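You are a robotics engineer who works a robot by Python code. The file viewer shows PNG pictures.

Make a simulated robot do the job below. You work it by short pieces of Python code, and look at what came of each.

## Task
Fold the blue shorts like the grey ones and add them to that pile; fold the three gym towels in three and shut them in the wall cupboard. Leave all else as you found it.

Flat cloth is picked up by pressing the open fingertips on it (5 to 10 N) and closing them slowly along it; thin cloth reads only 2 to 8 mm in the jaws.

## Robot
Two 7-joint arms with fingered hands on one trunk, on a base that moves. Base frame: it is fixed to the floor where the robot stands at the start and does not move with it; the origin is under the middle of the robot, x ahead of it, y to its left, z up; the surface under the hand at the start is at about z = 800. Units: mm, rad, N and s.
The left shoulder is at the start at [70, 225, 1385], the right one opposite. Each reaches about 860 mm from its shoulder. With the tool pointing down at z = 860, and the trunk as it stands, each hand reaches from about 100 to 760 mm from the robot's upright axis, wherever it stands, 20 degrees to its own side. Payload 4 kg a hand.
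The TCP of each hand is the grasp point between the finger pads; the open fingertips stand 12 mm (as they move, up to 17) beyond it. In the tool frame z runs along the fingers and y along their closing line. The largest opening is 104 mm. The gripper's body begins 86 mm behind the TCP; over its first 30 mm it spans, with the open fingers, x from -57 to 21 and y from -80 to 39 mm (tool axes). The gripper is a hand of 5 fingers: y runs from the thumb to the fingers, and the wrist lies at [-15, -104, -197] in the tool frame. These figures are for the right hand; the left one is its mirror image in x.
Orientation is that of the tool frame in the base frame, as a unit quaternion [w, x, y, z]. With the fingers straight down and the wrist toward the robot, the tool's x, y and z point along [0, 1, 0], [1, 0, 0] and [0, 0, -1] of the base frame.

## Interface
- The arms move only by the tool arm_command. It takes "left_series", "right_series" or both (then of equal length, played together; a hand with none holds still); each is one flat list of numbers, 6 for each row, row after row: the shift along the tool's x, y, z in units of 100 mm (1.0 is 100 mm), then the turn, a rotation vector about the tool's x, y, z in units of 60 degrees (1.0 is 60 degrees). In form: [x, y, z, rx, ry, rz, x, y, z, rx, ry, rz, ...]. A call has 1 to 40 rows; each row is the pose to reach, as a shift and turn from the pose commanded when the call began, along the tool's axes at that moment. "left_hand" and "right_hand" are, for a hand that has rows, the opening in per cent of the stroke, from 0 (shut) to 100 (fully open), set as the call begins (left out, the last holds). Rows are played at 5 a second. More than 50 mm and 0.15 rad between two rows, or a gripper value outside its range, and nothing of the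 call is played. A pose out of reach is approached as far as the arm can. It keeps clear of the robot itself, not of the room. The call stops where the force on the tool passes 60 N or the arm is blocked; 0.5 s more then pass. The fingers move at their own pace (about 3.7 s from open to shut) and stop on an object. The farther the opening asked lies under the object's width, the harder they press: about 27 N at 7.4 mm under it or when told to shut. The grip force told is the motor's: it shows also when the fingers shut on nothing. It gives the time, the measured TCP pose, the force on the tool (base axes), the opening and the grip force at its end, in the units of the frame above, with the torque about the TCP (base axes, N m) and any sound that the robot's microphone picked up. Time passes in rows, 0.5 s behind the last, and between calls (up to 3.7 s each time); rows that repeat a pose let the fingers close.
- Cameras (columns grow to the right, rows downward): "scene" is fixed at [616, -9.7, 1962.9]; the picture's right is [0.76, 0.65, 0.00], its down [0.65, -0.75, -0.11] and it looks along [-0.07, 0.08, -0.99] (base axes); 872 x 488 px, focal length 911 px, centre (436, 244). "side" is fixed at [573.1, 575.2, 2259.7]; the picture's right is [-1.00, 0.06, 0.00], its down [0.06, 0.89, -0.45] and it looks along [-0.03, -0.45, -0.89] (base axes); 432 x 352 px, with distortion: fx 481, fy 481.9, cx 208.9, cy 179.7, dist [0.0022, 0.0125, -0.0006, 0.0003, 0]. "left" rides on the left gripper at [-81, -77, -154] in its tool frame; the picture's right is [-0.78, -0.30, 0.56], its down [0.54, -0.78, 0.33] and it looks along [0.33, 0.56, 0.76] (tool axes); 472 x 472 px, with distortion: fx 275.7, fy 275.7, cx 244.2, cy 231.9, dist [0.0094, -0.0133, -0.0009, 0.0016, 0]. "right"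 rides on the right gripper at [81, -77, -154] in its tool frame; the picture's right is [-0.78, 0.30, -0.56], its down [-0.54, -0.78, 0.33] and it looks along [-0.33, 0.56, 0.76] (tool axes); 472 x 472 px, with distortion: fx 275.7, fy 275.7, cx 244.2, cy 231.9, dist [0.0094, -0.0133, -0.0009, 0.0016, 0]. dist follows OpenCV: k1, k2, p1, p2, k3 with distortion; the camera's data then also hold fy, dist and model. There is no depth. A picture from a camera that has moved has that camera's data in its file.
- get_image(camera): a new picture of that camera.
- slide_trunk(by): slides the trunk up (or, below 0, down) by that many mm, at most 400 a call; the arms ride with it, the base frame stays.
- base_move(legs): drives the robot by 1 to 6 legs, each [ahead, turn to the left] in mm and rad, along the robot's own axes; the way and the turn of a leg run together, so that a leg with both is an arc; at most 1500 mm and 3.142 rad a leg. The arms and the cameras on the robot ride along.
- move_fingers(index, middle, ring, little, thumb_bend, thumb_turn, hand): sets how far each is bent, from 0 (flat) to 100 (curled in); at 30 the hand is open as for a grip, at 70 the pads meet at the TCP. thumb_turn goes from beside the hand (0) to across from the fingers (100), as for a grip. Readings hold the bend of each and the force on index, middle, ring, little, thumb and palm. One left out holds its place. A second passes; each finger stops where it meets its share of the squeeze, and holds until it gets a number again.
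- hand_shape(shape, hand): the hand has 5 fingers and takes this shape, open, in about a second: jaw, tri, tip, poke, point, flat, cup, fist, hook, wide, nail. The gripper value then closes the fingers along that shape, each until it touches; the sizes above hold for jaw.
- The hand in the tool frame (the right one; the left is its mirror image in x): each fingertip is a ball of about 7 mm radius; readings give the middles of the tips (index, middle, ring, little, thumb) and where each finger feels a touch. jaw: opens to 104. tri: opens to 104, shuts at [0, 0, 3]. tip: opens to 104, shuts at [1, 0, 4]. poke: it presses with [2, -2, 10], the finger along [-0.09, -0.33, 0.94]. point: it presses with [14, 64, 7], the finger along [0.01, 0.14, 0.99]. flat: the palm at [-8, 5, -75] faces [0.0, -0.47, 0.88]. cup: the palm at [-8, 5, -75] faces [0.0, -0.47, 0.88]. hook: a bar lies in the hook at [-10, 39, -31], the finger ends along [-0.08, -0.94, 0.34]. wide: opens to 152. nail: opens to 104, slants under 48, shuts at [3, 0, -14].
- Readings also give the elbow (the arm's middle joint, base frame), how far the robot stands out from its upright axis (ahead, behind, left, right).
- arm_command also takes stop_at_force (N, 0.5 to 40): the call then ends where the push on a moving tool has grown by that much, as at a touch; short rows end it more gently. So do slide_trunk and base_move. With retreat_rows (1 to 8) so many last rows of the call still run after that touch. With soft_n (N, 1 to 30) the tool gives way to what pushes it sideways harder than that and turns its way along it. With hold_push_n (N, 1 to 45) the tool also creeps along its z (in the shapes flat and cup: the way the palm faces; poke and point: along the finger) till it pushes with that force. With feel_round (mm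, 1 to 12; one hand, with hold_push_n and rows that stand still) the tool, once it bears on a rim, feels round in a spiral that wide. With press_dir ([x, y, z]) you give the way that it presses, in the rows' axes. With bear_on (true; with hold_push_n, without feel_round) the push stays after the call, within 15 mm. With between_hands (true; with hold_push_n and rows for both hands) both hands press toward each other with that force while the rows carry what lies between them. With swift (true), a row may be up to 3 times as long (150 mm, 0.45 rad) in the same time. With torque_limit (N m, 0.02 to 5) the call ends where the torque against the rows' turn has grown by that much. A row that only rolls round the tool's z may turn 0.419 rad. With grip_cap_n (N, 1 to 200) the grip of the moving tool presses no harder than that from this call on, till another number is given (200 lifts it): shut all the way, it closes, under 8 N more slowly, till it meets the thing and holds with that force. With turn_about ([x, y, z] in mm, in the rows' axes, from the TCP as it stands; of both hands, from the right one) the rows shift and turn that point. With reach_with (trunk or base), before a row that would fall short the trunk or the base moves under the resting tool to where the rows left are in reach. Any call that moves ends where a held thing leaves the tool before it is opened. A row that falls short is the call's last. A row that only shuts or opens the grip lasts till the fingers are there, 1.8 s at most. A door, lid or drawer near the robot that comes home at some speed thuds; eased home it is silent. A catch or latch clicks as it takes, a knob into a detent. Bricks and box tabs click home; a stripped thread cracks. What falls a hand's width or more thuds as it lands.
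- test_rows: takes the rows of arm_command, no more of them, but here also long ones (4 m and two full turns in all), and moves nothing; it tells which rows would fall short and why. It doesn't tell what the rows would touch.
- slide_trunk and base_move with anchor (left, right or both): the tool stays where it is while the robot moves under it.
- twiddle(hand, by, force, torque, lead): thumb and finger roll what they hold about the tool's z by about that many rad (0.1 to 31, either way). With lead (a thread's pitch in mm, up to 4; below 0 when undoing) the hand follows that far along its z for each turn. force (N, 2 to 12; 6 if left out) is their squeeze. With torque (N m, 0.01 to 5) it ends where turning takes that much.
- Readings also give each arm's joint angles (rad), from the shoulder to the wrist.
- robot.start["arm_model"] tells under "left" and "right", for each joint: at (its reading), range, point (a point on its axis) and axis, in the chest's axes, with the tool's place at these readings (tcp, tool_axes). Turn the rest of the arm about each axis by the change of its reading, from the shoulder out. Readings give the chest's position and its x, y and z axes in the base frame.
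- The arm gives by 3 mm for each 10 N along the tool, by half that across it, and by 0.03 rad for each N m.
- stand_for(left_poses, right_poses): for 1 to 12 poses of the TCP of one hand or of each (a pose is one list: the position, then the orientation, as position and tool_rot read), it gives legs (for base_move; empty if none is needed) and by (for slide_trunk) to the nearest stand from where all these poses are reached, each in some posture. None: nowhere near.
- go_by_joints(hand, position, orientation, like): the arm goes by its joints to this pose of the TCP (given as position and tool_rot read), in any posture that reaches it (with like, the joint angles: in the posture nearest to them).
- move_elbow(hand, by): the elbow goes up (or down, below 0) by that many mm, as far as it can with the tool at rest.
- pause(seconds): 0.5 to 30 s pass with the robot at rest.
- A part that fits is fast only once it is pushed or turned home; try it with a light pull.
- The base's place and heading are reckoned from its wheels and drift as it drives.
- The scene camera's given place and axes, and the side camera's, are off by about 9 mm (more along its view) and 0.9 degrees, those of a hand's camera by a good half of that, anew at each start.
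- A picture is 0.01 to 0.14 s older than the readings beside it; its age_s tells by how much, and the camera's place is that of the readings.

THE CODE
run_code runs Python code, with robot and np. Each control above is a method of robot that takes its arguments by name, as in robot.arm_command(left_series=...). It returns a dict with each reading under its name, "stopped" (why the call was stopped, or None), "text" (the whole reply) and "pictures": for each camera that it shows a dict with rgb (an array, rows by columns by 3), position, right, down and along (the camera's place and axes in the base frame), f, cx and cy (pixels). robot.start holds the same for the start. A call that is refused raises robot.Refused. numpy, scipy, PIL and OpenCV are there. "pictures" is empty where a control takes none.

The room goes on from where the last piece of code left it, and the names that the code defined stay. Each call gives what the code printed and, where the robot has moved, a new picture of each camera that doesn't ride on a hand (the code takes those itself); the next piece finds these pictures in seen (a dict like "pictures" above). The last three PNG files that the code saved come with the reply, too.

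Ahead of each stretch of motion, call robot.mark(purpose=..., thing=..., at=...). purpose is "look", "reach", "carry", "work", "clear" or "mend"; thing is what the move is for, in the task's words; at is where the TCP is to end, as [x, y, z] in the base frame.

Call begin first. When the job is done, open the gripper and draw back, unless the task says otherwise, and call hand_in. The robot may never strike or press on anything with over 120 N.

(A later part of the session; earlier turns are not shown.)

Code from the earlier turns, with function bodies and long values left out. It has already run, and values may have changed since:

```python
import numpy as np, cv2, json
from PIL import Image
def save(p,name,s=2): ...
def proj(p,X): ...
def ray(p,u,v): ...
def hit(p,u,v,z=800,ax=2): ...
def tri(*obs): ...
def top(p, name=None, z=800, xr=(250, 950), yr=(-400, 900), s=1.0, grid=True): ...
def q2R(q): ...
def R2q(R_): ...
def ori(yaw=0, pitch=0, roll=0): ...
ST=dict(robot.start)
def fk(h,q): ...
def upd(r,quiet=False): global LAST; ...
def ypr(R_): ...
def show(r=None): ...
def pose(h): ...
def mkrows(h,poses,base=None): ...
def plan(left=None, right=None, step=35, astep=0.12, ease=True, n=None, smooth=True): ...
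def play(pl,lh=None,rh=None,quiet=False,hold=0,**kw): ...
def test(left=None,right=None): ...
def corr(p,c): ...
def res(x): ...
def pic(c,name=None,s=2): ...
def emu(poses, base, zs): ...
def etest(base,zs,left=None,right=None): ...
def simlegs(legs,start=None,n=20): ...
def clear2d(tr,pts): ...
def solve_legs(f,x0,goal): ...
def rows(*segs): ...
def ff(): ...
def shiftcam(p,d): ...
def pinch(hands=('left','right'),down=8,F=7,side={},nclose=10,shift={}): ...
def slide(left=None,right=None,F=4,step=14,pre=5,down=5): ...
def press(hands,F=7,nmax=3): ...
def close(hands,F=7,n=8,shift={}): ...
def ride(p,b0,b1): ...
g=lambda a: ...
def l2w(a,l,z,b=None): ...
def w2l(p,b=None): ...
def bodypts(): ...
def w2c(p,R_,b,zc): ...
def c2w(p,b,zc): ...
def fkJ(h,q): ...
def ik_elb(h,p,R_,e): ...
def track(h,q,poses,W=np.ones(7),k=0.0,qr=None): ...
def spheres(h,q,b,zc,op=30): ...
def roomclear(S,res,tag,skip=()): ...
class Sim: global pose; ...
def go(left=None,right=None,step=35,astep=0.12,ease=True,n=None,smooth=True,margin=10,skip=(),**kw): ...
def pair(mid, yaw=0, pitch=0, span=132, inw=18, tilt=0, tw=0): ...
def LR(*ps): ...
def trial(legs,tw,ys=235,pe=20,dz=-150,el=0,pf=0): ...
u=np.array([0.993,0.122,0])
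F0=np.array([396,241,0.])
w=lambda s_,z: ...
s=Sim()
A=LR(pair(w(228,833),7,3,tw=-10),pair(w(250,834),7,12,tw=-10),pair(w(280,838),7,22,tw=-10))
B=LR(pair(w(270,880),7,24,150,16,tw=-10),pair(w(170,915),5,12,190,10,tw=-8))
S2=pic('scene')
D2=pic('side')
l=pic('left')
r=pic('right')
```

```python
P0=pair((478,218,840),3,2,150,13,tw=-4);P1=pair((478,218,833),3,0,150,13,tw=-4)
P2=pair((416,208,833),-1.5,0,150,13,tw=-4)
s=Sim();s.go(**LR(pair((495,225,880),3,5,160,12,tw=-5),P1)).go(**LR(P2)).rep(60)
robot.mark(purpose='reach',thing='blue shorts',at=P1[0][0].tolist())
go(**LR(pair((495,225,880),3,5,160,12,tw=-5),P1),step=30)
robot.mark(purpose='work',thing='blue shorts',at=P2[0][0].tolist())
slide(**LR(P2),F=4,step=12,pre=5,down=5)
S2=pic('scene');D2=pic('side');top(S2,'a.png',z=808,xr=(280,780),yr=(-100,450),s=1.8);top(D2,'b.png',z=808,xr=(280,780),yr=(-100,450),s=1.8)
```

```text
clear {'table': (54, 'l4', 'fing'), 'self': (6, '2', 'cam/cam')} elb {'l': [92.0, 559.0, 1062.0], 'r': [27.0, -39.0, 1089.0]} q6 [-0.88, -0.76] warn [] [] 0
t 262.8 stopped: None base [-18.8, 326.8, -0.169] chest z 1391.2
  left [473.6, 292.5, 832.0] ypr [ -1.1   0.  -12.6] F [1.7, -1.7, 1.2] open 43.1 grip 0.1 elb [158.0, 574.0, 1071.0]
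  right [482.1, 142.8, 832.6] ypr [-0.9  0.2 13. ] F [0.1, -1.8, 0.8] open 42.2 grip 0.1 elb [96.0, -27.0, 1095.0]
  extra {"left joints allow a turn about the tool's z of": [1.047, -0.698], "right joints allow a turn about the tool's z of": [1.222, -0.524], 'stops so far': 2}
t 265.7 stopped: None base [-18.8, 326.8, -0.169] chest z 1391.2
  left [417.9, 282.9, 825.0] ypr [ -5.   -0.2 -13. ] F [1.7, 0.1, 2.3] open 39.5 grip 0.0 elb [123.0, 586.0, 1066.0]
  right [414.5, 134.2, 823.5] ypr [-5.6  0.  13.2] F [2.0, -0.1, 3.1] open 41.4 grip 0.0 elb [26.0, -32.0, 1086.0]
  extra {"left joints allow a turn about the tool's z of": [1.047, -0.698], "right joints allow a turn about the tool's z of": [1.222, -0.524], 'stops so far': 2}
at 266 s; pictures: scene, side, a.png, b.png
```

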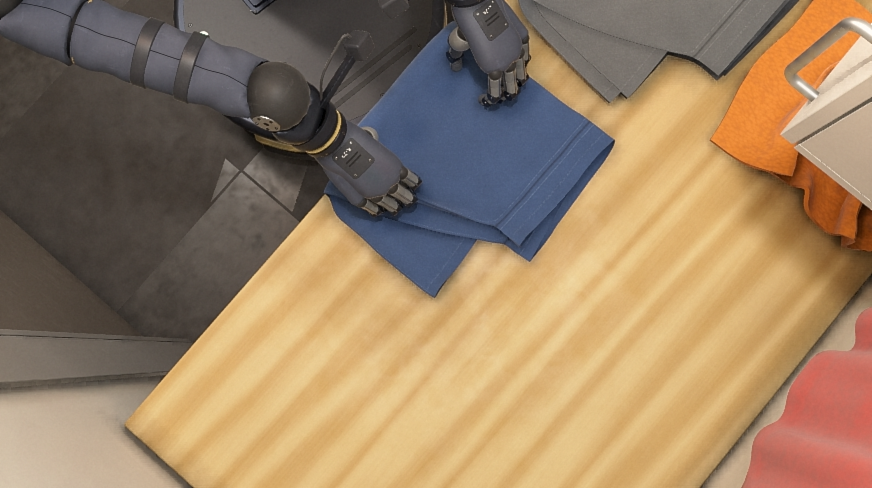

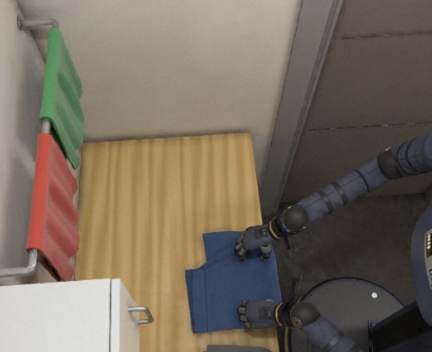

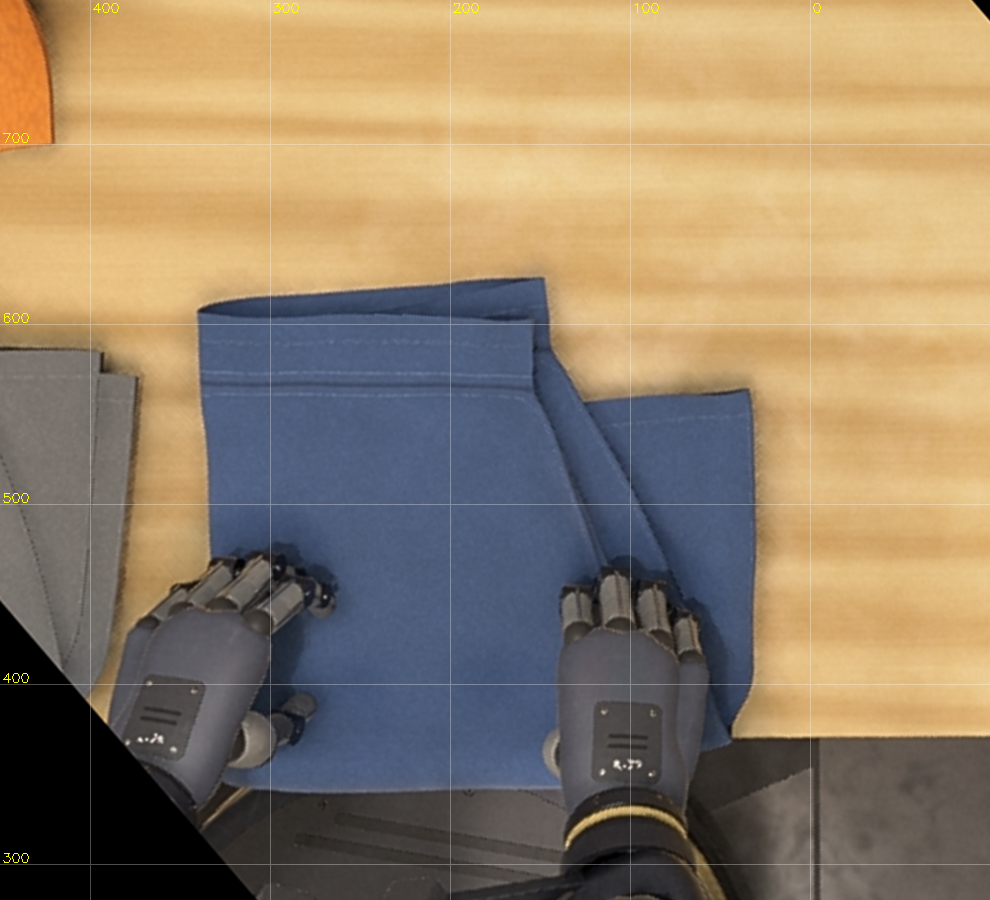

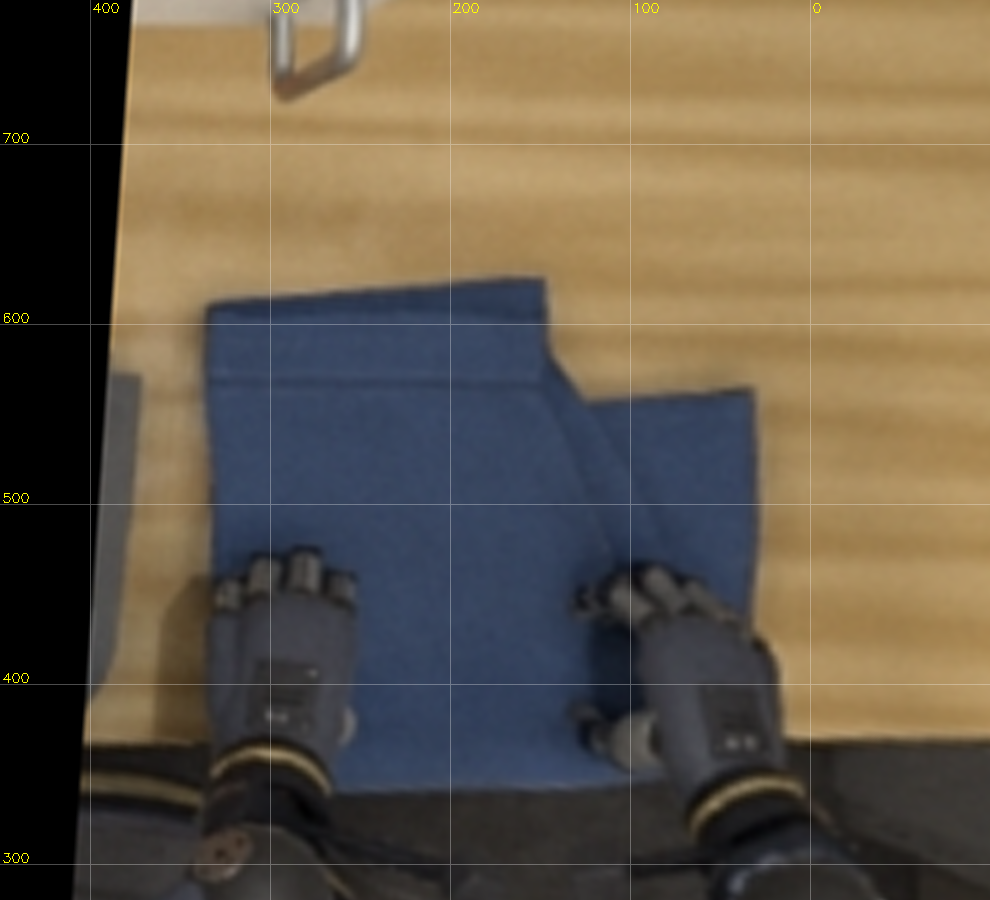

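```python
pl_,Rl=pose('left');pr_,Rr_=pose('right')
robot.mark(purpose='work',thing='blue shorts',at=(pl_+[-10,0,0]).tolist())
slide(left=[(pl_+[-10,0,0],None)],right=[(pr_+[-16,0,0],None)],F=5,step=6,pre=2,down=1)
S2=pic('scene');D2=pic('side');top(S2,'a.png',z=808,xr=(280,780),yr=(-100,450),s=1.8)
def trial(legs,legs2,dz=-150,el=0,tw=-5,tw2=8):
    print('==',legs,simlegs(legs)[-1].round(2),legs2,dz,el)
    s=Sim()
    s.go(**LR(pair((405,208,870),0,8,165,12,tw=tw),pair((375,205,960),0,50,205,10,tw=tw)),tag='a').rep(60)
    if legs: s.base(legs).rep(60)
    if el: s.elbow('right',el)
    s.trunk(dz).rep(60)
    s.go(**LR(pair((295,205,815),0,78,210,10,tw=tw),pair((355,205,808),0,78,210,10,tw=tw)),tag='c').rep(60)
    s.go(**LR(pair((420,215,950),0,70,210,10,tw=tw),pair((540,280,1110),0,62,210,10,tw=tw)),tag='d').rep(60)
    if legs2: s.base(legs2).rep(60)
    print(s.p['left'][0].round(),np.round(s.b,2))
    s.go(**LR(pair((650,558,1100),0,60,210,10,tw=tw2)),tag='e').rep(60)
    s.go(**LR(pair((530,558,960),0,65,210,10,tw=tw2),pair((410,558,845),0,70,210,10,tw=tw2),pair((350,558,845),0,72,210,10,tw=tw2)),tag='f').rep(60)
    return s
trial([[-50,0]],[[0,0.4]]);trial([[-50,0]],[[0,0.3]],el=-100);
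```

```text
t 267.4 stopped: None base [-18.8, 326.8, -0.169] chest z 1391.1
  left [407.6, 282.5, 822.4] ypr [ -5.4   0.1 -13. ] F [2.0, 0.3, 4.3] open 40.9 grip 0.1 elb [115.0, 587.0, 1066.0]
  right [398.6, 134.8, 822.5] ypr [-5.6  0.2 13.2] F [2.1, 0.5, 4.3] open 42.9 grip 0.0 elb [12.0, -34.0, 1086.0]
  extra {"left joints allow a turn about the tool's z of": [6.109, -0.698], "right joints allow a turn about the tool's z of": [1.047, -0.698], 'stops so far': 2}
== [[-50, 0]] [-6.8090e+01  3.3521e+02 -1.7000e-01] [[0, 0.4]] -150 0
  clear {'self': (7, 'a0', 'cam/cam')} elb {'l': [1.0, 625.0, 1085.0], 'r': [-137.0, 103.0, 1096.0]} q6 [-0.76, 0.25] warn [] [] 0
  clear {'self': (44, 'B10', 'cam/cam')} elb {'l': [-48.0, 633.0, 1085.0], 'r': [-187.0, 111.0, 1096.0]} q6 [-0.76, 0.25] warn [] [] 0
  clear {'self': (44, 'T7', 'cam/cam')} elb {'l': [-48.0, 633.0, 935.0], 'r': [-187.0, 111.0, 946.0]} q6 [-0.76, 0.25] warn [] [] 0
  clear {'Lwall': (57, 'lc1', 'upper'), 'table': (55, 'lc6', 'fing'), 'self': (45, 'c0', 'cam/cam')} elb {'l': [29.0, 606.0, 916.0], 'r': [-100.0, 153.0, 921.0]} q6 [-1.25, 1.05] warn [] [] 0
  clear {'Lwall': (47, 'ld12', 'upper'), 'table': (52, 'ld1', 'thumb'), 'self': (49, 'd12', 'cam/cam')} elb {'l': [147.0, 649.0, 947.0], 'r': [86.0, 16.0, 947.0]} q6 [-0.73, -0.63] warn [] [] 0
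  clear {'Lwall': (-12, 'lB10', 'upper'), 'self': (49, 'B10', 'cam/cam')} elb {'l': [8.0, 708.0, 947.0], 'r': [198.0, 101.0, 947.0]} q6 [-0.73, -0.63] warn [] [] 0
[ 473.  618. 1110.] [-6.8090e+01  3.3521e+02  2.3000e-01]
  clear {'Lwall': (-42, 'le6', 'upper'), 'cup': (52, 're6', 'tip'), 'handle': (39, 're6', 'fing'), 'self': (44, 'e2', 'cam/cam')} elb {'l': [133.0, 738.0, 1024.0], 'r': [231.0, 189.0, 970.0]} q6 [-0.29, -0.58] warn [] [] 0
  clear {'Lwall': (-38, 'lf0', 'upper'), 'table': (14, 'rf10', 'thumb'), 'handle': (52, 'rf0', 'fing'), 'self': (50, 'f0', 'cam/cam')} elb {'l': [-134.0, 568.0, 921.0], 'r': [12.0, 116.0, 913.0]} q6 [0.77, -1.01] warn [] [] 0
== [[-50, 0]] [-6.8090e+01  3.3521e+02 -1.7000e-01] [[0, 0.3]] -150 -100
  clear {'self': (7, 'a0', 'cam/cam')} elb {'l': [1.0, 625.0, 1085.0], 'r': [-137.0, 103.0, 1096.0]} q6 [-0.76, 0.25] warn [] [] 0
  clear {'self': (44, 'B10', 'cam/cam')} elb {'l': [-48.0, 633.0, 1085.0], 'r': [-187.0, 111.0, 1096.0]} q6 [-0.76, 0.25] warn [] [] 0
  clear {'self': (44, 'T7', 'cam/cam')} elb {'l': [-48.0, 633.0, 935.0], 'r': [-187.0, 111.0, 946.0]} q6 [-0.76, 0.25] warn [] [] 0
  clear {'Lwall': (57, 'lc1', 'upper'), 'table': (55, 'lc6', 'fing'), 'self': (45, 'c0', 'cam/cam')} elb {'l': [29.0, 606.0, 916.0], 'r': [-100.0, 153.0, 921.0]} q6 [-1.25, 1.05] warn [] [] 0
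  clear {'Lwall': (47, 'ld12', 'upper'), 'table': (52, 'ld1', 'thumb'), 'self': (49, 'd12', 'cam/cam')} elb {'l': [147.0, 649.0, 947.0], 'r': [86.0, 16.0, 947.0]} q6 [-0.73, -0.63] warn [] [] 0
  clear {'Lwall': (-2, 'lB10', 'upper'), 'self': (49, 'B10', 'cam/cam')} elb {'l': [45.0, 698.0, 947.0], 'r': [174.0, 76.0, 947.0]} q6 [-0.73, -0.63] warn [] [] 0
[ 498.  562. 1110.] [-6.8090e+01  3.3521e+02  1.3000e-01]
  clear {'Lwall': (-48, 'le4', 'upper'), 'cup': (52, 're5', 'tip'), 'handle': (39, 're5', 'fing'), 'self': (46, 'e2', 'cam/cam')} elb {'l': [136.0, 747.0, 1018.0], 'r': [220.0, 194.0, 980.0]} q6 [-0.33, -0.53] warn [] [] 0
  clear {'Lwall': (-48, 'lf0', 'upper'), 'table': (14, 'rf10', 'thumb'), 'handle': (52, 'rf0', 'fing'), 'self': (50, 'f0', 'cam/cam')} elb {'l': [-128.0, 559.0, 926.0], 'r': [7.0, 117.0, 911.0]} q6 [0.8, -1.0] warn [] [] 0
at 268 s; pictures: scene, side, a.png
```

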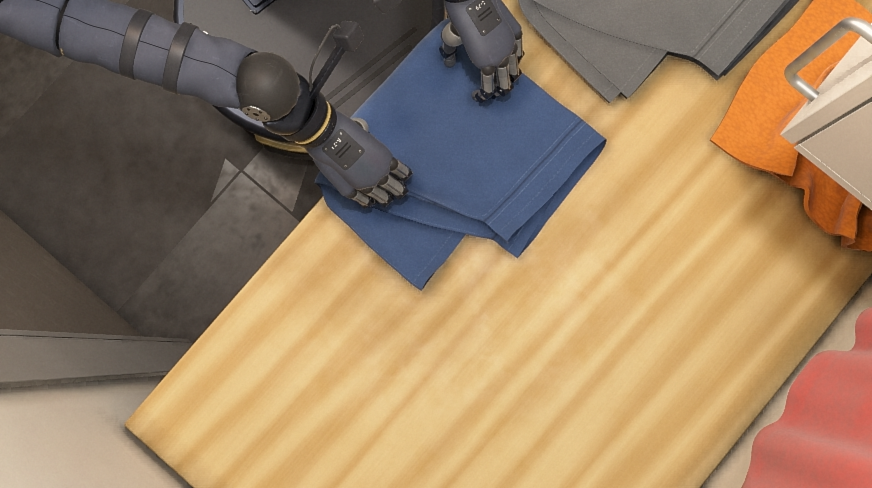

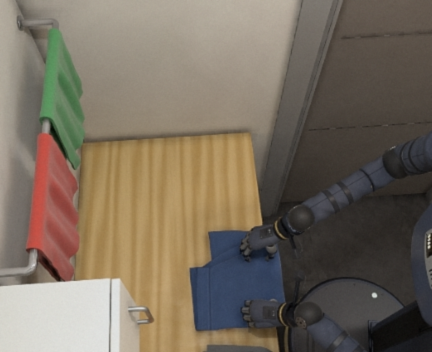

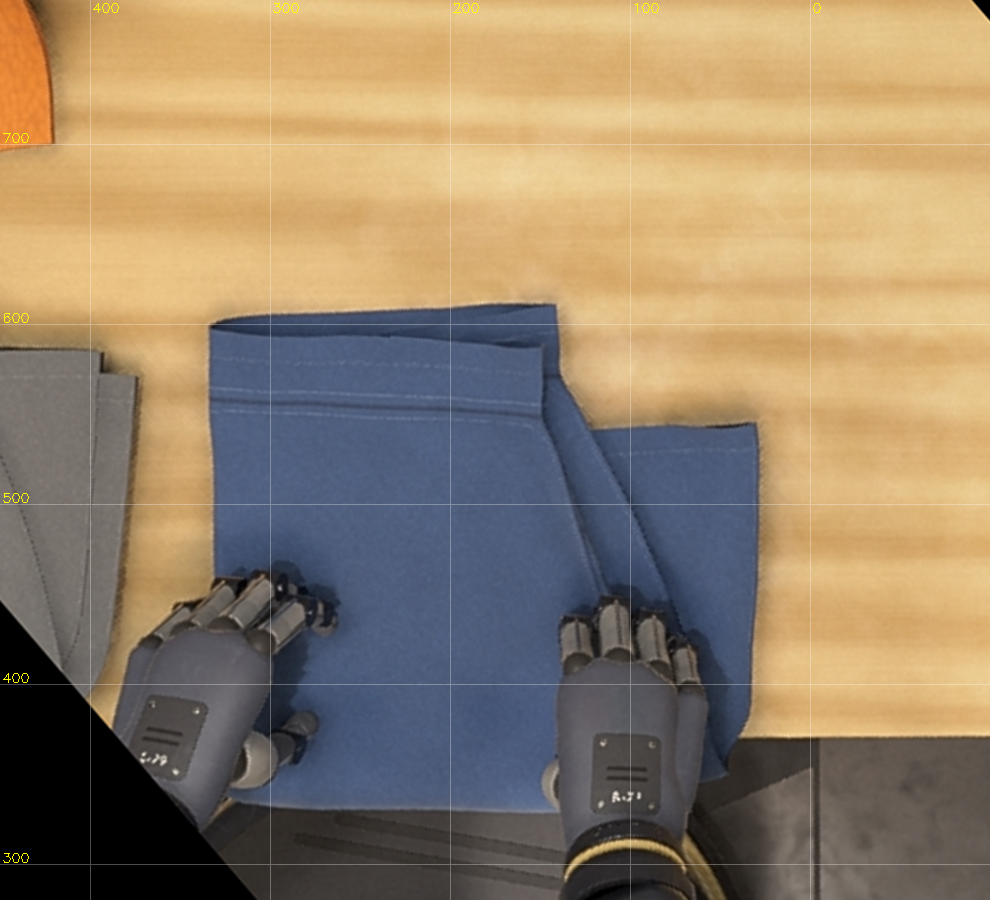

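```python
def trial(legs,legs2,dz=-130,tw=-5,tw2=8,inw2=10,pe=65):
    print('==',legs,simlegs(legs)[-1].round(2),legs2,dz,tw2)
    s=Sim()
    s.go(**LR(pair((400,208,865),0,8,165,12,tw=tw),pair((365,205,940),0,45,205,10,tw=tw)),tag='a')
    if legs: s.base(legs)
    s.trunk(dz)
    s.go(**LR(pair((295,205,815),0,78,210,10,tw=tw),pair((355,205,808),0,78,210,10,tw=tw)),tag='c').rep(50)
    s.go(**LR(pair((420,215,950),0,70,210,10,tw=tw),pair((540,260,1100),0,62,210,10,tw=tw)),tag='d').rep(50)
    s.elbow('left',-200).rep(50)
    if legs2: s.base(legs2).rep(50)
    print(s.p['left'][0].round(),np.round(s.b,2))
    s.go(**LR(pair((650,558,1100),0,pe,210,inw2,tw=tw2)),tag='e').rep(50)
    s.elbow('left',-200).rep(50)
    s.go(**LR(pair((530,558,960),0,pe,210,inw2,tw=tw2),pair((410,558,850),0,pe,210,inw2,tw=tw2),pair((350,558,850),0,pe,210,inw2,tw=tw2)),tag='f').rep(50)
    return s
trial([[-50,0]],[[0,0.4]]);trial([],[[0,0.45]],tw2=14);trial([[-30,0]],[[0,0.5]],tw2=16,dz=-100);
```

```text
== [[-50, 0]] [-6.8090e+01  3.3521e+02 -1.7000e-01] [[0, 0.4]] -130 8
  clear {'self': (8, 'a0', 'cam/cam')} elb {'l': [35.0, 595.0, 934.0], 'r': [-88.0, 149.0, 938.0]} q6 [-1.3, 1.11] warn [] [] 0
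  clear {'self': (49, 'd11', 'cam/cam')} elb {'l': [131.0, 626.0, 954.0], 'r': [65.0, 9.0, 961.0]} q6 [-0.66, -0.52] warn [] [] 0
  clear {'self': (49, 'E', 'cam/cam')} elb {'l': [83.0, 533.0, 934.0], 'r': [65.0, 9.0, 961.0]} q6 [-0.48, -0.52] warn [] [] 0
  clear {'self': (49, 'B10', 'cam/cam')} elb {'l': [-6.0, 577.0, 934.0], 'r': [181.0, 87.0, 961.0]} q6 [-0.48, -0.52] warn [] [] 0
[ 480.  599. 1100.] [-6.8090e+01  3.3521e+02  2.3000e-01]
  clear {'Lwall': (9, 'le5', 'upper'), 'handle': (43, 're5', 'fing'), 'self': (44, 'e2', 'cam/cam')} elb {'l': [127.0, 687.0, 1009.0], 'r': [196.0, 218.0, 977.0]} q6 [-0.11, -0.34] warn [] [] 0
  clear {'Lwall': (10, 'lE', 'upper'), 'handle': (43, 'rE', 'fing')} elb {'l': [137.0, 619.0, 994.0], 'r': [196.0, 218.0, 977.0]} q6 [-0.25, -0.34] warn [] [] 0
  clear {'Lwall': (-48, 'lf6', 'upper'), 'table': (12, 'rf10', 'thumb')} elb {'l': [-113.0, 775.0, 1009.0], 'r': [-97.0, 233.0, 984.0]} q6 [0.84, 0.69] warn ['rf3:err45 j2', 'rf4:err56 j2'] ['rf13:err10 j2'] 11
== [] [-1.880e+01  3.268e+02 -1.700e-01] [[0, 0.45]] -130 14
  clear {'self': (8, 'a0', 'cam/cam')} elb {'l': [53.0, 600.0, 939.0], 'r': [-79.0, 150.0, 948.0]} q6 [-1.36, 1.16] warn [] [] 0
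  clear {'self': (49, 'd11', 'cam/cam')} elb {'l': [139.0, 630.0, 948.0], 'r': [74.0, 4.0, 949.0]} q6 [-0.69, -0.57] warn [] [] 0
  clear {'self': (49, 'E', 'cam/cam')} elb {'l': [90.0, 544.0, 931.0], 'r': [74.0, 4.0, 949.0]} q6 [-0.51, -0.57] warn [] [] 0
  clear {'self': (49, 'B10', 'cam/cam')} elb {'l': [-16.0, 569.0, 931.0], 'r': [205.0, 76.0, 949.0]} q6 [-0.51, -0.57] warn [] [] 0
[ 468.  604. 1100.] [-1.880e+01  3.268e+02  2.800e-01]
  clear {'Lwall': (22, 'le6', 'fing'), 'handle': (39, 're6', 'fing'), 'self': (43, 'e2', 'cam/cam')} elb {'l': [135.0, 652.0, 980.0], 'r': [236.0, 169.0, 958.0]} q6 [-0.22, -0.42] warn [] [] 0
  clear {'Lwall': (22, 'lE', 'fing'), 'handle': (39, 'rE', 'fing')} elb {'l': [142.0, 609.0, 973.0], 'r': [236.0, 169.0, 958.0]} q6 [-0.23, -0.42] warn [] [] 0
  clear {'Lwall': (22, 'lf0', 'fing'), 'table': (14, 'rf10', 'thumb')} elb {'l': [-152.0, 648.0, 973.0], 'r': [-76.0, 214.0, 1001.0]} q6 [0.61, 0.74] warn ['rf4:err4 j2', 'rf5:err26 j2'] ['rf13:err8 j2'] 10
== [[-30, 0]] [-4.8370e+01  3.3185e+02 -1.7000e-01] [[0, 0.5]] -100 16
  clear {'self': (8, 'a0', 'cam/cam')} elb {'l': [52.0, 576.0, 962.0], 'r': [-64.0, 142.0, 967.0]} q6 [-1.4, 1.23] warn [] [] 0
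  clear {'self': (49, 'd11', 'cam/cam')} elb {'l': [116.0, 626.0, 977.0], 'r': [51.0, 23.0, 977.0]} q6 [-0.59, -0.43] warn [] [] 0
  clear {'self': (49, 'E', 'cam/cam')} elb {'l': [72.0, 545.0, 961.0], 'r': [51.0, 23.0, 977.0]} q6 [-0.4, -0.43] warn [] [] 0
  clear {'Lwall': (46, 'lB10', 'fing'), 'self': (49, 'B10', 'cam/cam')} elb {'l': [-45.0, 577.0, 961.0], 'r': [187.0, 109.0, 977.0]} q6 [-0.4, -0.43] warn [] [] 0
[ 452.  643. 1100.] [-4.8370e+01  3.3185e+02  3.3000e-01]
  clear {'Lwall': (23, 'le6', 'fing'), 'handle': (37, 're6', 'fing'), 'self': (42, 'e2', 'cam/cam')} elb {'l': [126.0, 618.0, 1019.0], 'r': [215.0, 175.0, 986.0]} q6 [-0.08, -0.27] warn [] [] 0
  clear {} elb {'l': [126.0, 618.0, 1019.0], 'r': [215.0, 175.0, 986.0]} q6 [-0.08, -0.27] warn [] [] 0
  clear {'Lwall': (23, 'lf0', 'fing'), 'table': (15, 'rf10', 'thumb')} elb {'l': [-132.0, 544.0, 970.0], 'r': [-70.0, 224.0, 1014.0]} q6 [0.64, 0.78] warn ['rf5:err3 j2', 'rf6:err16 j2'] ['rf13:err10 j2'] 9
at 268 s; pictures: none, as the robot has not moved
```

```python
def trial(legs,dz=-130,tw=-3,tw2=10,inw2=10,pe=60):
    print('==',legs,simlegs(legs)[-1].round(2),dz,tw2)
    s=Sim()
    s.go(**LR(pair((400,208,865),0,5,165,12,tw=tw),pair((385,205,945),0,25,205,10,tw=tw)),tag='a')
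    s.base(legs,('left','right')).rep(50)
    s.go(**LR(pair((310,205,950),0,60,210,10,tw=tw)),tag='b').rep(50)
    s.trunk(dz)
    s.go(**LR(pair((295,205,812),0,78,210,10,tw=tw),pair((355,205,808),0,78,210,10,tw=tw)),tag='c').rep(50)
    s.go(**LR(pair((420,215,950),0,70,210,10,tw=tw),pair((540,260,1100),0,62,210,10,tw=tw)),tag='d').rep(50)
    s.elbow('left',-200).rep(50)
    s.go(**LR(pair((650,558,1100),0,pe,210,inw2,tw=tw2)),tag='e').rep(50)
    s.go(**LR(pair((530,558,960),0,pe,210,inw2,tw=tw2),pair((410,558,850),0,pe,210,inw2,tw=tw2),pair((350,558,850),0,pe,210,inw2,tw=tw2)),tag='f').rep(50)
    return s
trial([[-20,0.35],[-90,0]]);trial([[0,0.45],[-110,0]],tw2=13);trial([[0,0.55],[-120,0]],tw2=15);
```

```text
== [[-20, 0.35], [-90, 0]] [-1.2723e+02  3.1048e+02  1.8000e-01] -130 10
  clear {'self': (7, 'a0', 'cam/cam')} elb {'l': [-24.0, 567.0, 1070.0], 'r': [-72.0, -68.0, 1113.0]} q6 [-0.74, -0.54] warn [] [] 0
  clear {'self': (44, 'b0', 'cam/cam')} elb {'l': [-118.0, 570.0, 1062.0], 'r': [-170.0, 151.0, 1102.0]} q6 [-0.69, 0.69] warn [] [] 0
  clear {'self': (48, 'T0', 'cam/cam')} elb {'l': [-27.0, 538.0, 939.0], 'r': [-82.0, 149.0, 940.0]} q6 [-1.18, 1.14] warn [] [] 0
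  clear {'self': (48, 'd0', 'cam/cam')} elb {'l': [32.0, 435.0, 978.0], 'r': [75.0, -26.0, 971.0]} q6 [0.38, -0.55] warn ['ld8:err42 j2', 'ld9:err59 j2'] ['ld11:err46 j2'] 4
  clear {} elb {'l': [37.0, 434.0, 980.0], 'r': [75.0, -26.0, 971.0]} q6 [0.34, -0.55] warn [] [] 0
  clear {'Lwall': (19, 'le10', 'fing'), 'handle': (38, 're10', 'fing'), 'self': (48, 'e2', 'cam/cam')} elb {'l': [127.0, 631.0, 1036.0], 'r': [196.0, 196.0, 1028.0]} q6 [0.18, -0.35] warn ['le0:err0 j5', 'le1:err0 j5'] ['le1:err0 j5'] 2
  clear {'Lwall': (-9, 'lf13', 'upper'), 'table': (30, 'rf10', 'thumb')} elb {'l': [-157.0, 705.0, 978.0], 'r': [-31.0, 122.0, 931.0]} q6 [-0.51, -0.7] warn [] [] 0
== [[0, 0.45], [-110, 0]] [-1.2449e+02  2.9630e+02  2.8000e-01] -130 13
  clear {'self': (7, 'a0', 'cam/cam')} elb {'l': [-34.0, 555.0, 1073.0], 'r': [-70.0, -71.0, 1118.0]} q6 [-0.7, -0.53] warn [] [] 0
  clear {'self': (44, 'b0', 'cam/cam')} elb {'l': [-126.0, 562.0, 1062.0], 'r': [-160.0, 161.0, 1112.0]} q6 [-0.66, 0.74] warn [] [] 0
  clear {'self': (48, 'T0', 'cam/cam')} elb {'l': [-33.0, 527.0, 942.0], 'r': [-76.0, 153.0, 945.0]} q6 [-1.17, 1.17] warn ['rc0:err0 j2', 'rc1:err0 j2'] ['rc1:err0 j2'] 2
  clear {'self': (48, 'd0', 'cam/cam')} elb {'l': [28.0, 437.0, 981.0], 'r': [82.0, -36.0, 969.0]} q6 [0.37, -0.58] warn ['ld8:err36 j2', 'ld9:err60 j2'] ['ld11:err50 j2'] 4
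  clear {'self': (48, 'E', 'cam/cam')} elb {'l': [36.0, 440.0, 984.0], 'r': [82.0, -36.0, 969.0]} q6 [0.31, -0.58] warn [] [] 0
  clear {'Lwall': (21, 'le10', 'fing'), 'handle': (36, 're9', 'fing'), 'self': (48, 'e2', 'cam/cam')} elb {'l': [123.0, 617.0, 1054.0], 'r': [216.0, 170.0, 1017.0]} q6 [0.11, -0.39] warn ['le0:err0 j5', 'le1:err0 j5'] ['le1:err0 j5'] 2
  clear {'Lwall': (21, 'lf13', 'fing'), 'table': (30, 'rf10', 'thumb'), 'handle': (48, 'rf0', 'fing')} elb {'l': [-165.0, 665.0, 962.0], 'r': [-15.0, 103.0, 931.0]} q6 [-0.44, -0.7] warn ['lf9:err0 j7', 'lf10:err0 j7'] ['lf10:err0 j7'] 2
== [[0, 0.55], [-120, 0]] [-130.2   282.18    0.38] -130 15
  clear {'self': (7, 'a0', 'cam/cam')} elb {'l': [-43.0, 542.0, 1079.0], 'r': [-68.0, -73.0, 1123.0]} q6 [-0.66, -0.52] warn [] [] 0
  clear {'self': (44, 'b0', 'cam/cam')} elb {'l': [-180.0, 361.0, 1101.0], 'r': [-155.0, 157.0, 1116.0]} q6 [0.63, 0.76] warn ['lb4:err3 j2', 'rb4:err2 j2'] ['rb5:err5 j2'] 4
  clear {} elb {'l': [-75.0, 407.0, 958.0], 'r': [-75.0, 149.0, 948.0]} q6 [1.16, 1.18] warn ['lc0:err6 j2', 'rc0:err5 j2'] ['lc4:err14 j2'] 8
  clear {'self': (48, 'd4', 'cam/cam')} elb {'l': [54.0, 544.0, 1002.0], 'r': [81.0, -30.0, 964.0]} q6 [-0.32, -0.58] warn ['ld0:err15 j2', 'ld1:err14 j2'] ['ld5:err0 j2'] 6
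  clear {'self': (48, 'E', 'cam/cam')} elb {'l': [40.0, 492.0, 991.0], 'r': [81.0, -30.0, 964.0]} q6 [-0.25, -0.58] warn [] [] 0
  clear {'Lwall': (21, 'le10', 'fing'), 'handle': (34, 're9', 'fing'), 'self': (48, 'e2', 'cam/cam')} elb {'l': [119.0, 609.0, 1092.0], 'r': [224.0, 161.0, 1010.0]} q6 [0.02, -0.39] warn [] [] 0
  clear {'Lwall': (21, 'lf0', 'fing'), 'table': (10, 'rf10', 'thumb'), 'handle': (47, 'rf0', 'fing')} elb {'l': [-166.0, 593.0, 940.0], 'r': [-96.0, 193.0, 965.0]} q6 [0.35, 0.48] warn ['rf6:err32 j2', 'rf7:err51 j2'] ['rf13:err31 j2'] 8
at 268 s; pictures: none, as the robot has not moved
```

```python
tw=-3
robot.mark(purpose='reach',thing='blue shorts',at=[300,310,815])
go(**LR(pair((400,208,865),0,5,165,12,tw=tw),pair((385,205,945),0,25,205,10,tw=tw)),lh=62,rh=62,quiet=True)
upd(robot.base_move(legs=[[0,0.42],[-105,0]],anchor='both'))
A=LR(pair((300,205,950),0,62,210,10,tw=tw))
s=Sim();s.go(**A).rep(60);s.trunk(-130).rep(60);s.go(**LR(pair((300,205,810),0,78,210,10,tw=tw),pair((355,205,808),0,78,210,10,tw=tw))).rep(60)
test(**A)
S2=pic('scene','a.png')
for h in('left','right'):
    print(h,[proj(S2,pose(h)[0]+pose(h)[1].apply(t_)).round(1).tolist() for t_ in ST[h+'_fingertips']],ST[h+'_fingertips'])
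```

```text
t 275.7 stopped: None base [-124.9, 297.5, 0.259] chest z 1390.9
  left [384.4, 308.7, 943.4] ypr [-6.8 25.3 -9.1] F [0.0, 0.5, 1.3] open 63.5 grip 0.0 elb [-32.0, 559.0, 1071.0]
  right [385.0, 103.4, 944.0] ypr [ 1.7 25.2  8.9] F [-1.0, -1.4, 0.8] open 64.8 grip 0.1 elb [-70.0, -69.0, 1116.0]
  extra {'stops so far': 2}
  clear {'self': (44, '0', 'cam/cam')} elb {'l': [-122.0, 572.0, 1063.0], 'r': [-167.0, 157.0, 1112.0]} q6 [-0.75, 0.79] warn [] [] 0
  clear {'self': (48, 'T0', 'cam/cam')} elb {'l': [-122.0, 572.0, 933.0], 'r': [-167.0, 157.0, 982.0]} q6 [-0.75, 0.79] warn [] [] 0
  clear {'self': (48, '0', 'cam/cam')} elb {'l': [-30.0, 532.0, 941.0], 'r': [-80.0, 148.0, 944.0]} q6 [-1.18, 1.16] warn [] [] 0
every row is in reach
left [[490.6, 31.3], [501.5, 23.5], [510.5, 12.0], [520.8, -2.5], [446.9, -3.6]] [[-6.0, 39.6, 4.2], [10.5, 40.5, 4.8], [26.4, 39.9, -0.2], [42.3, 42.4, -11.6], [-0.2, -41.4, 2.3]]
right [[380.7, 157.1], [371.4, 169.8], [361.3, 179.7], [347.7, 186.1], [334.0, 125.7]] [[6.1, 39.3, 4.5], [-11.5, 40.2, 4.3], [-27.1, 40.4, 0.6], [-41.3, 41.2, -13.3], [-0.4, -39.7, 3.0]]
at 276 s; pictures: scene, side, a.png
```

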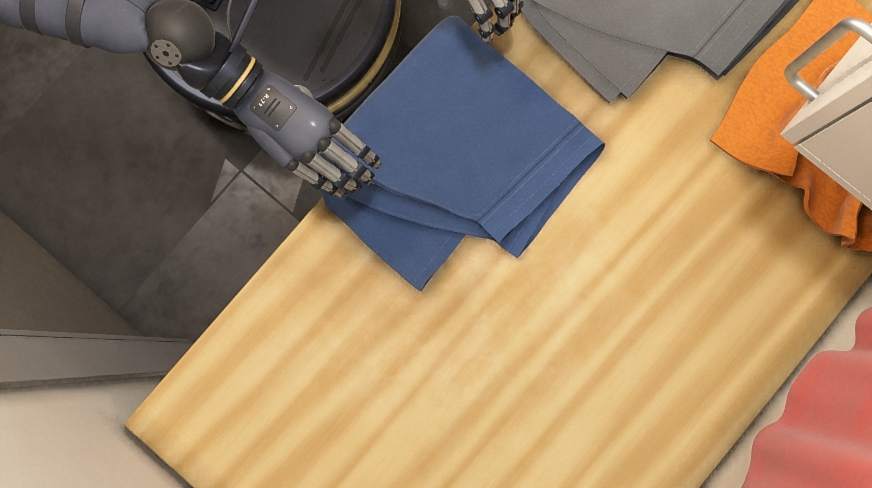

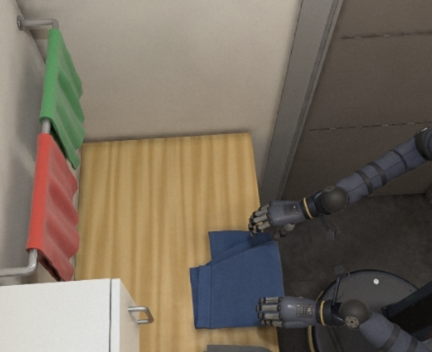

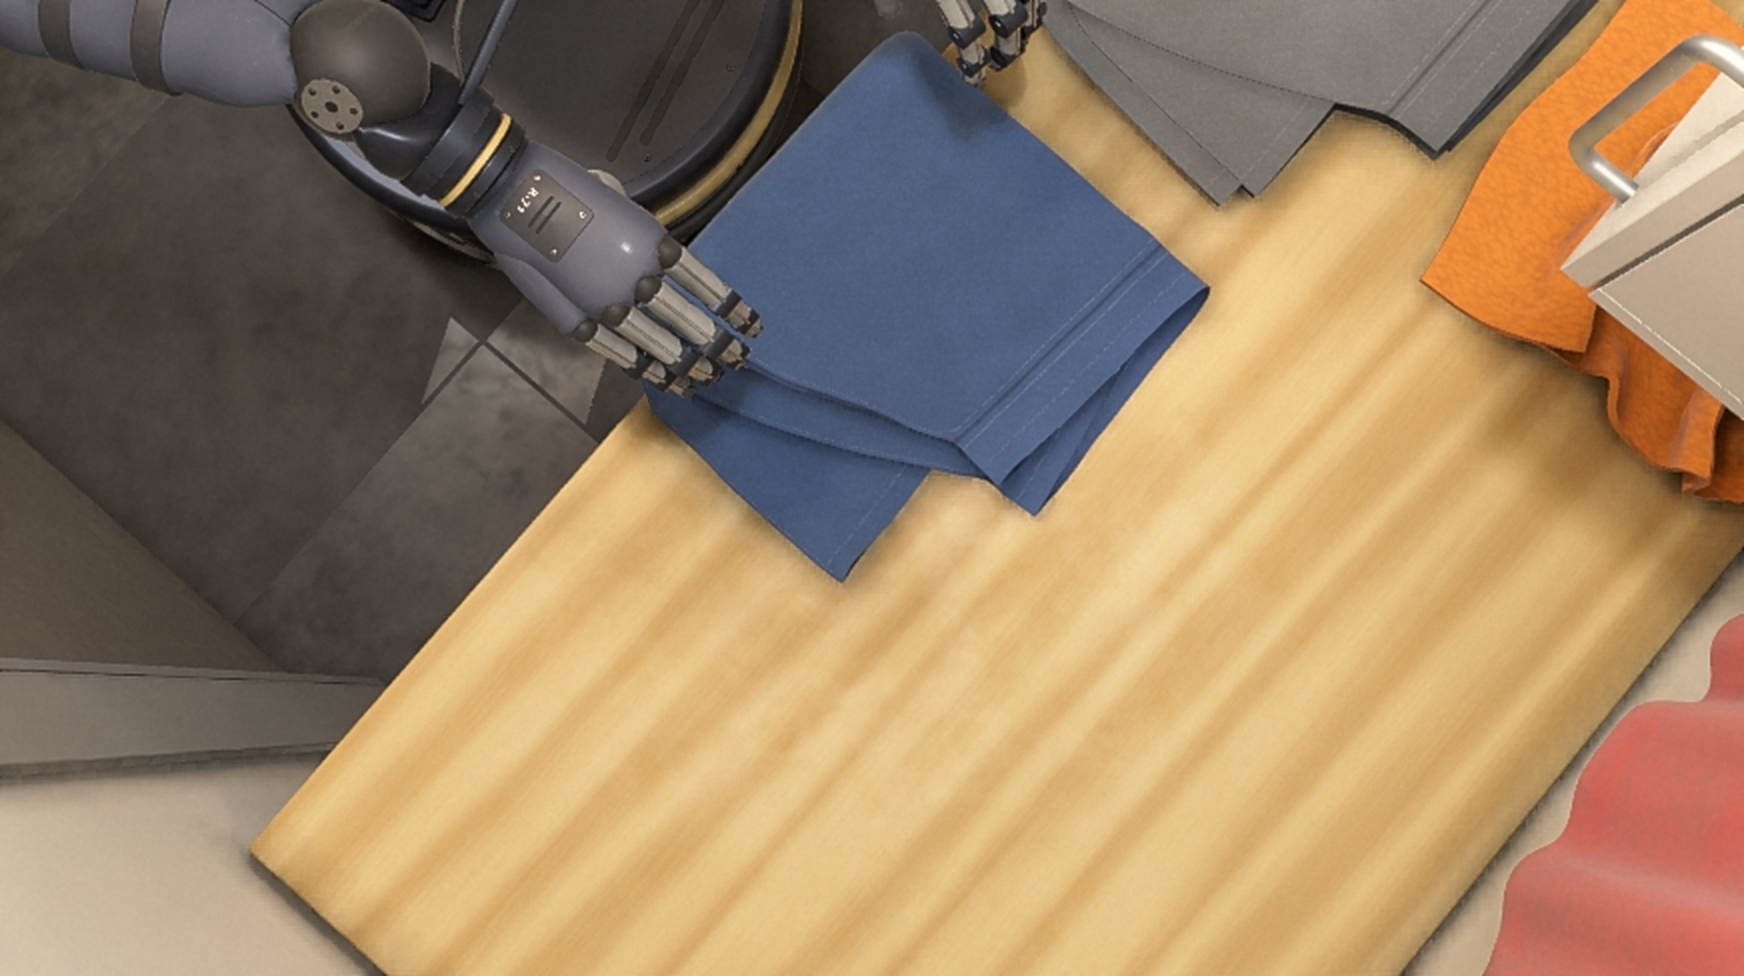

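```python
def chk(p,name,box=None,s=5):
    pts=[]
    for h in('left','right'):
        P_,R_=pose(h)
        for t_ in ST[h+'_fingertips']: pts.append(P_+R_.apply(t_))
    uv=proj(p,np.array(pts));H,W_=p['rgb'].shape[:2]
    if box is None:
        ok=(uv[:,0]>0)&(uv[:,0]<W_)&(uv[:,1]>0)&(uv[:,1]<H);u_=uv[ok];box=(max(0,int(u_[:,0].min()-45)),max(0,int(u_[:,1].min()-45)),min(W_,int(u_[:,0].max()+45)),min(H,int(u_[:,1].max()+45)))
    im=cv2.resize(p['rgb'][box[1]:box[3],box[0]:box[2]],None,fx=s,fy=s,interpolation=cv2.INTER_CUBIC)
    for (u_,v_),X in zip(uv,pts):
        cv2.circle(im,(int((u_-box[0]+.5)*s),int((v_-box[1]+.5)*s)),int(7*p['f']/np.linalg.norm(X-p['position'])*s),(255,255,0),1)
    Image.fromarray(im).save(name);print('box',box,'mm/px',round(np.linalg.norm(pts[0]-p['position'])/p['f']/s,3))
A=LR(pair((298,213,945),0,72,212,10,tw=-2))
go(**A,quiet=True)
upd(robot.slide_trunk(by=-135))
S2=pic('scene');chk(S2,'a.png');top(S2,'b.png',z=812,xr=(230,700),yr=(-50,450),s=2)
l=pic('left');r=pic('right')
Image.fromarray(np.hstack([l['rgb'],r['rgb']])).resize((1700,850),Image.LANCZOS).save('c.png')
```

```text
t 281.4 stopped: None base [-124.8, 297.5, 0.259] chest z 1256.2
  left [298.3, 319.2, 809.9] ypr [-11.6  72.1  -3.1] F [0.7, 1.5, 1.7] open 63.5 grip 0.1 elb [-88.0, 579.0, 929.0]
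  right [298.5, 107.0, 810.9] ypr [ 7.3 72.3  3.3] F [0.9, -1.5, 0.8] open 64.8 grip 0.1 elb [-139.0, -5.1, 976.0]
  extra {'stops so far': 2}
box (245, 0, 472, 185) mm/px 0.263
at 281 s; pictures: scene, side, a.png, b.png, c.png
```

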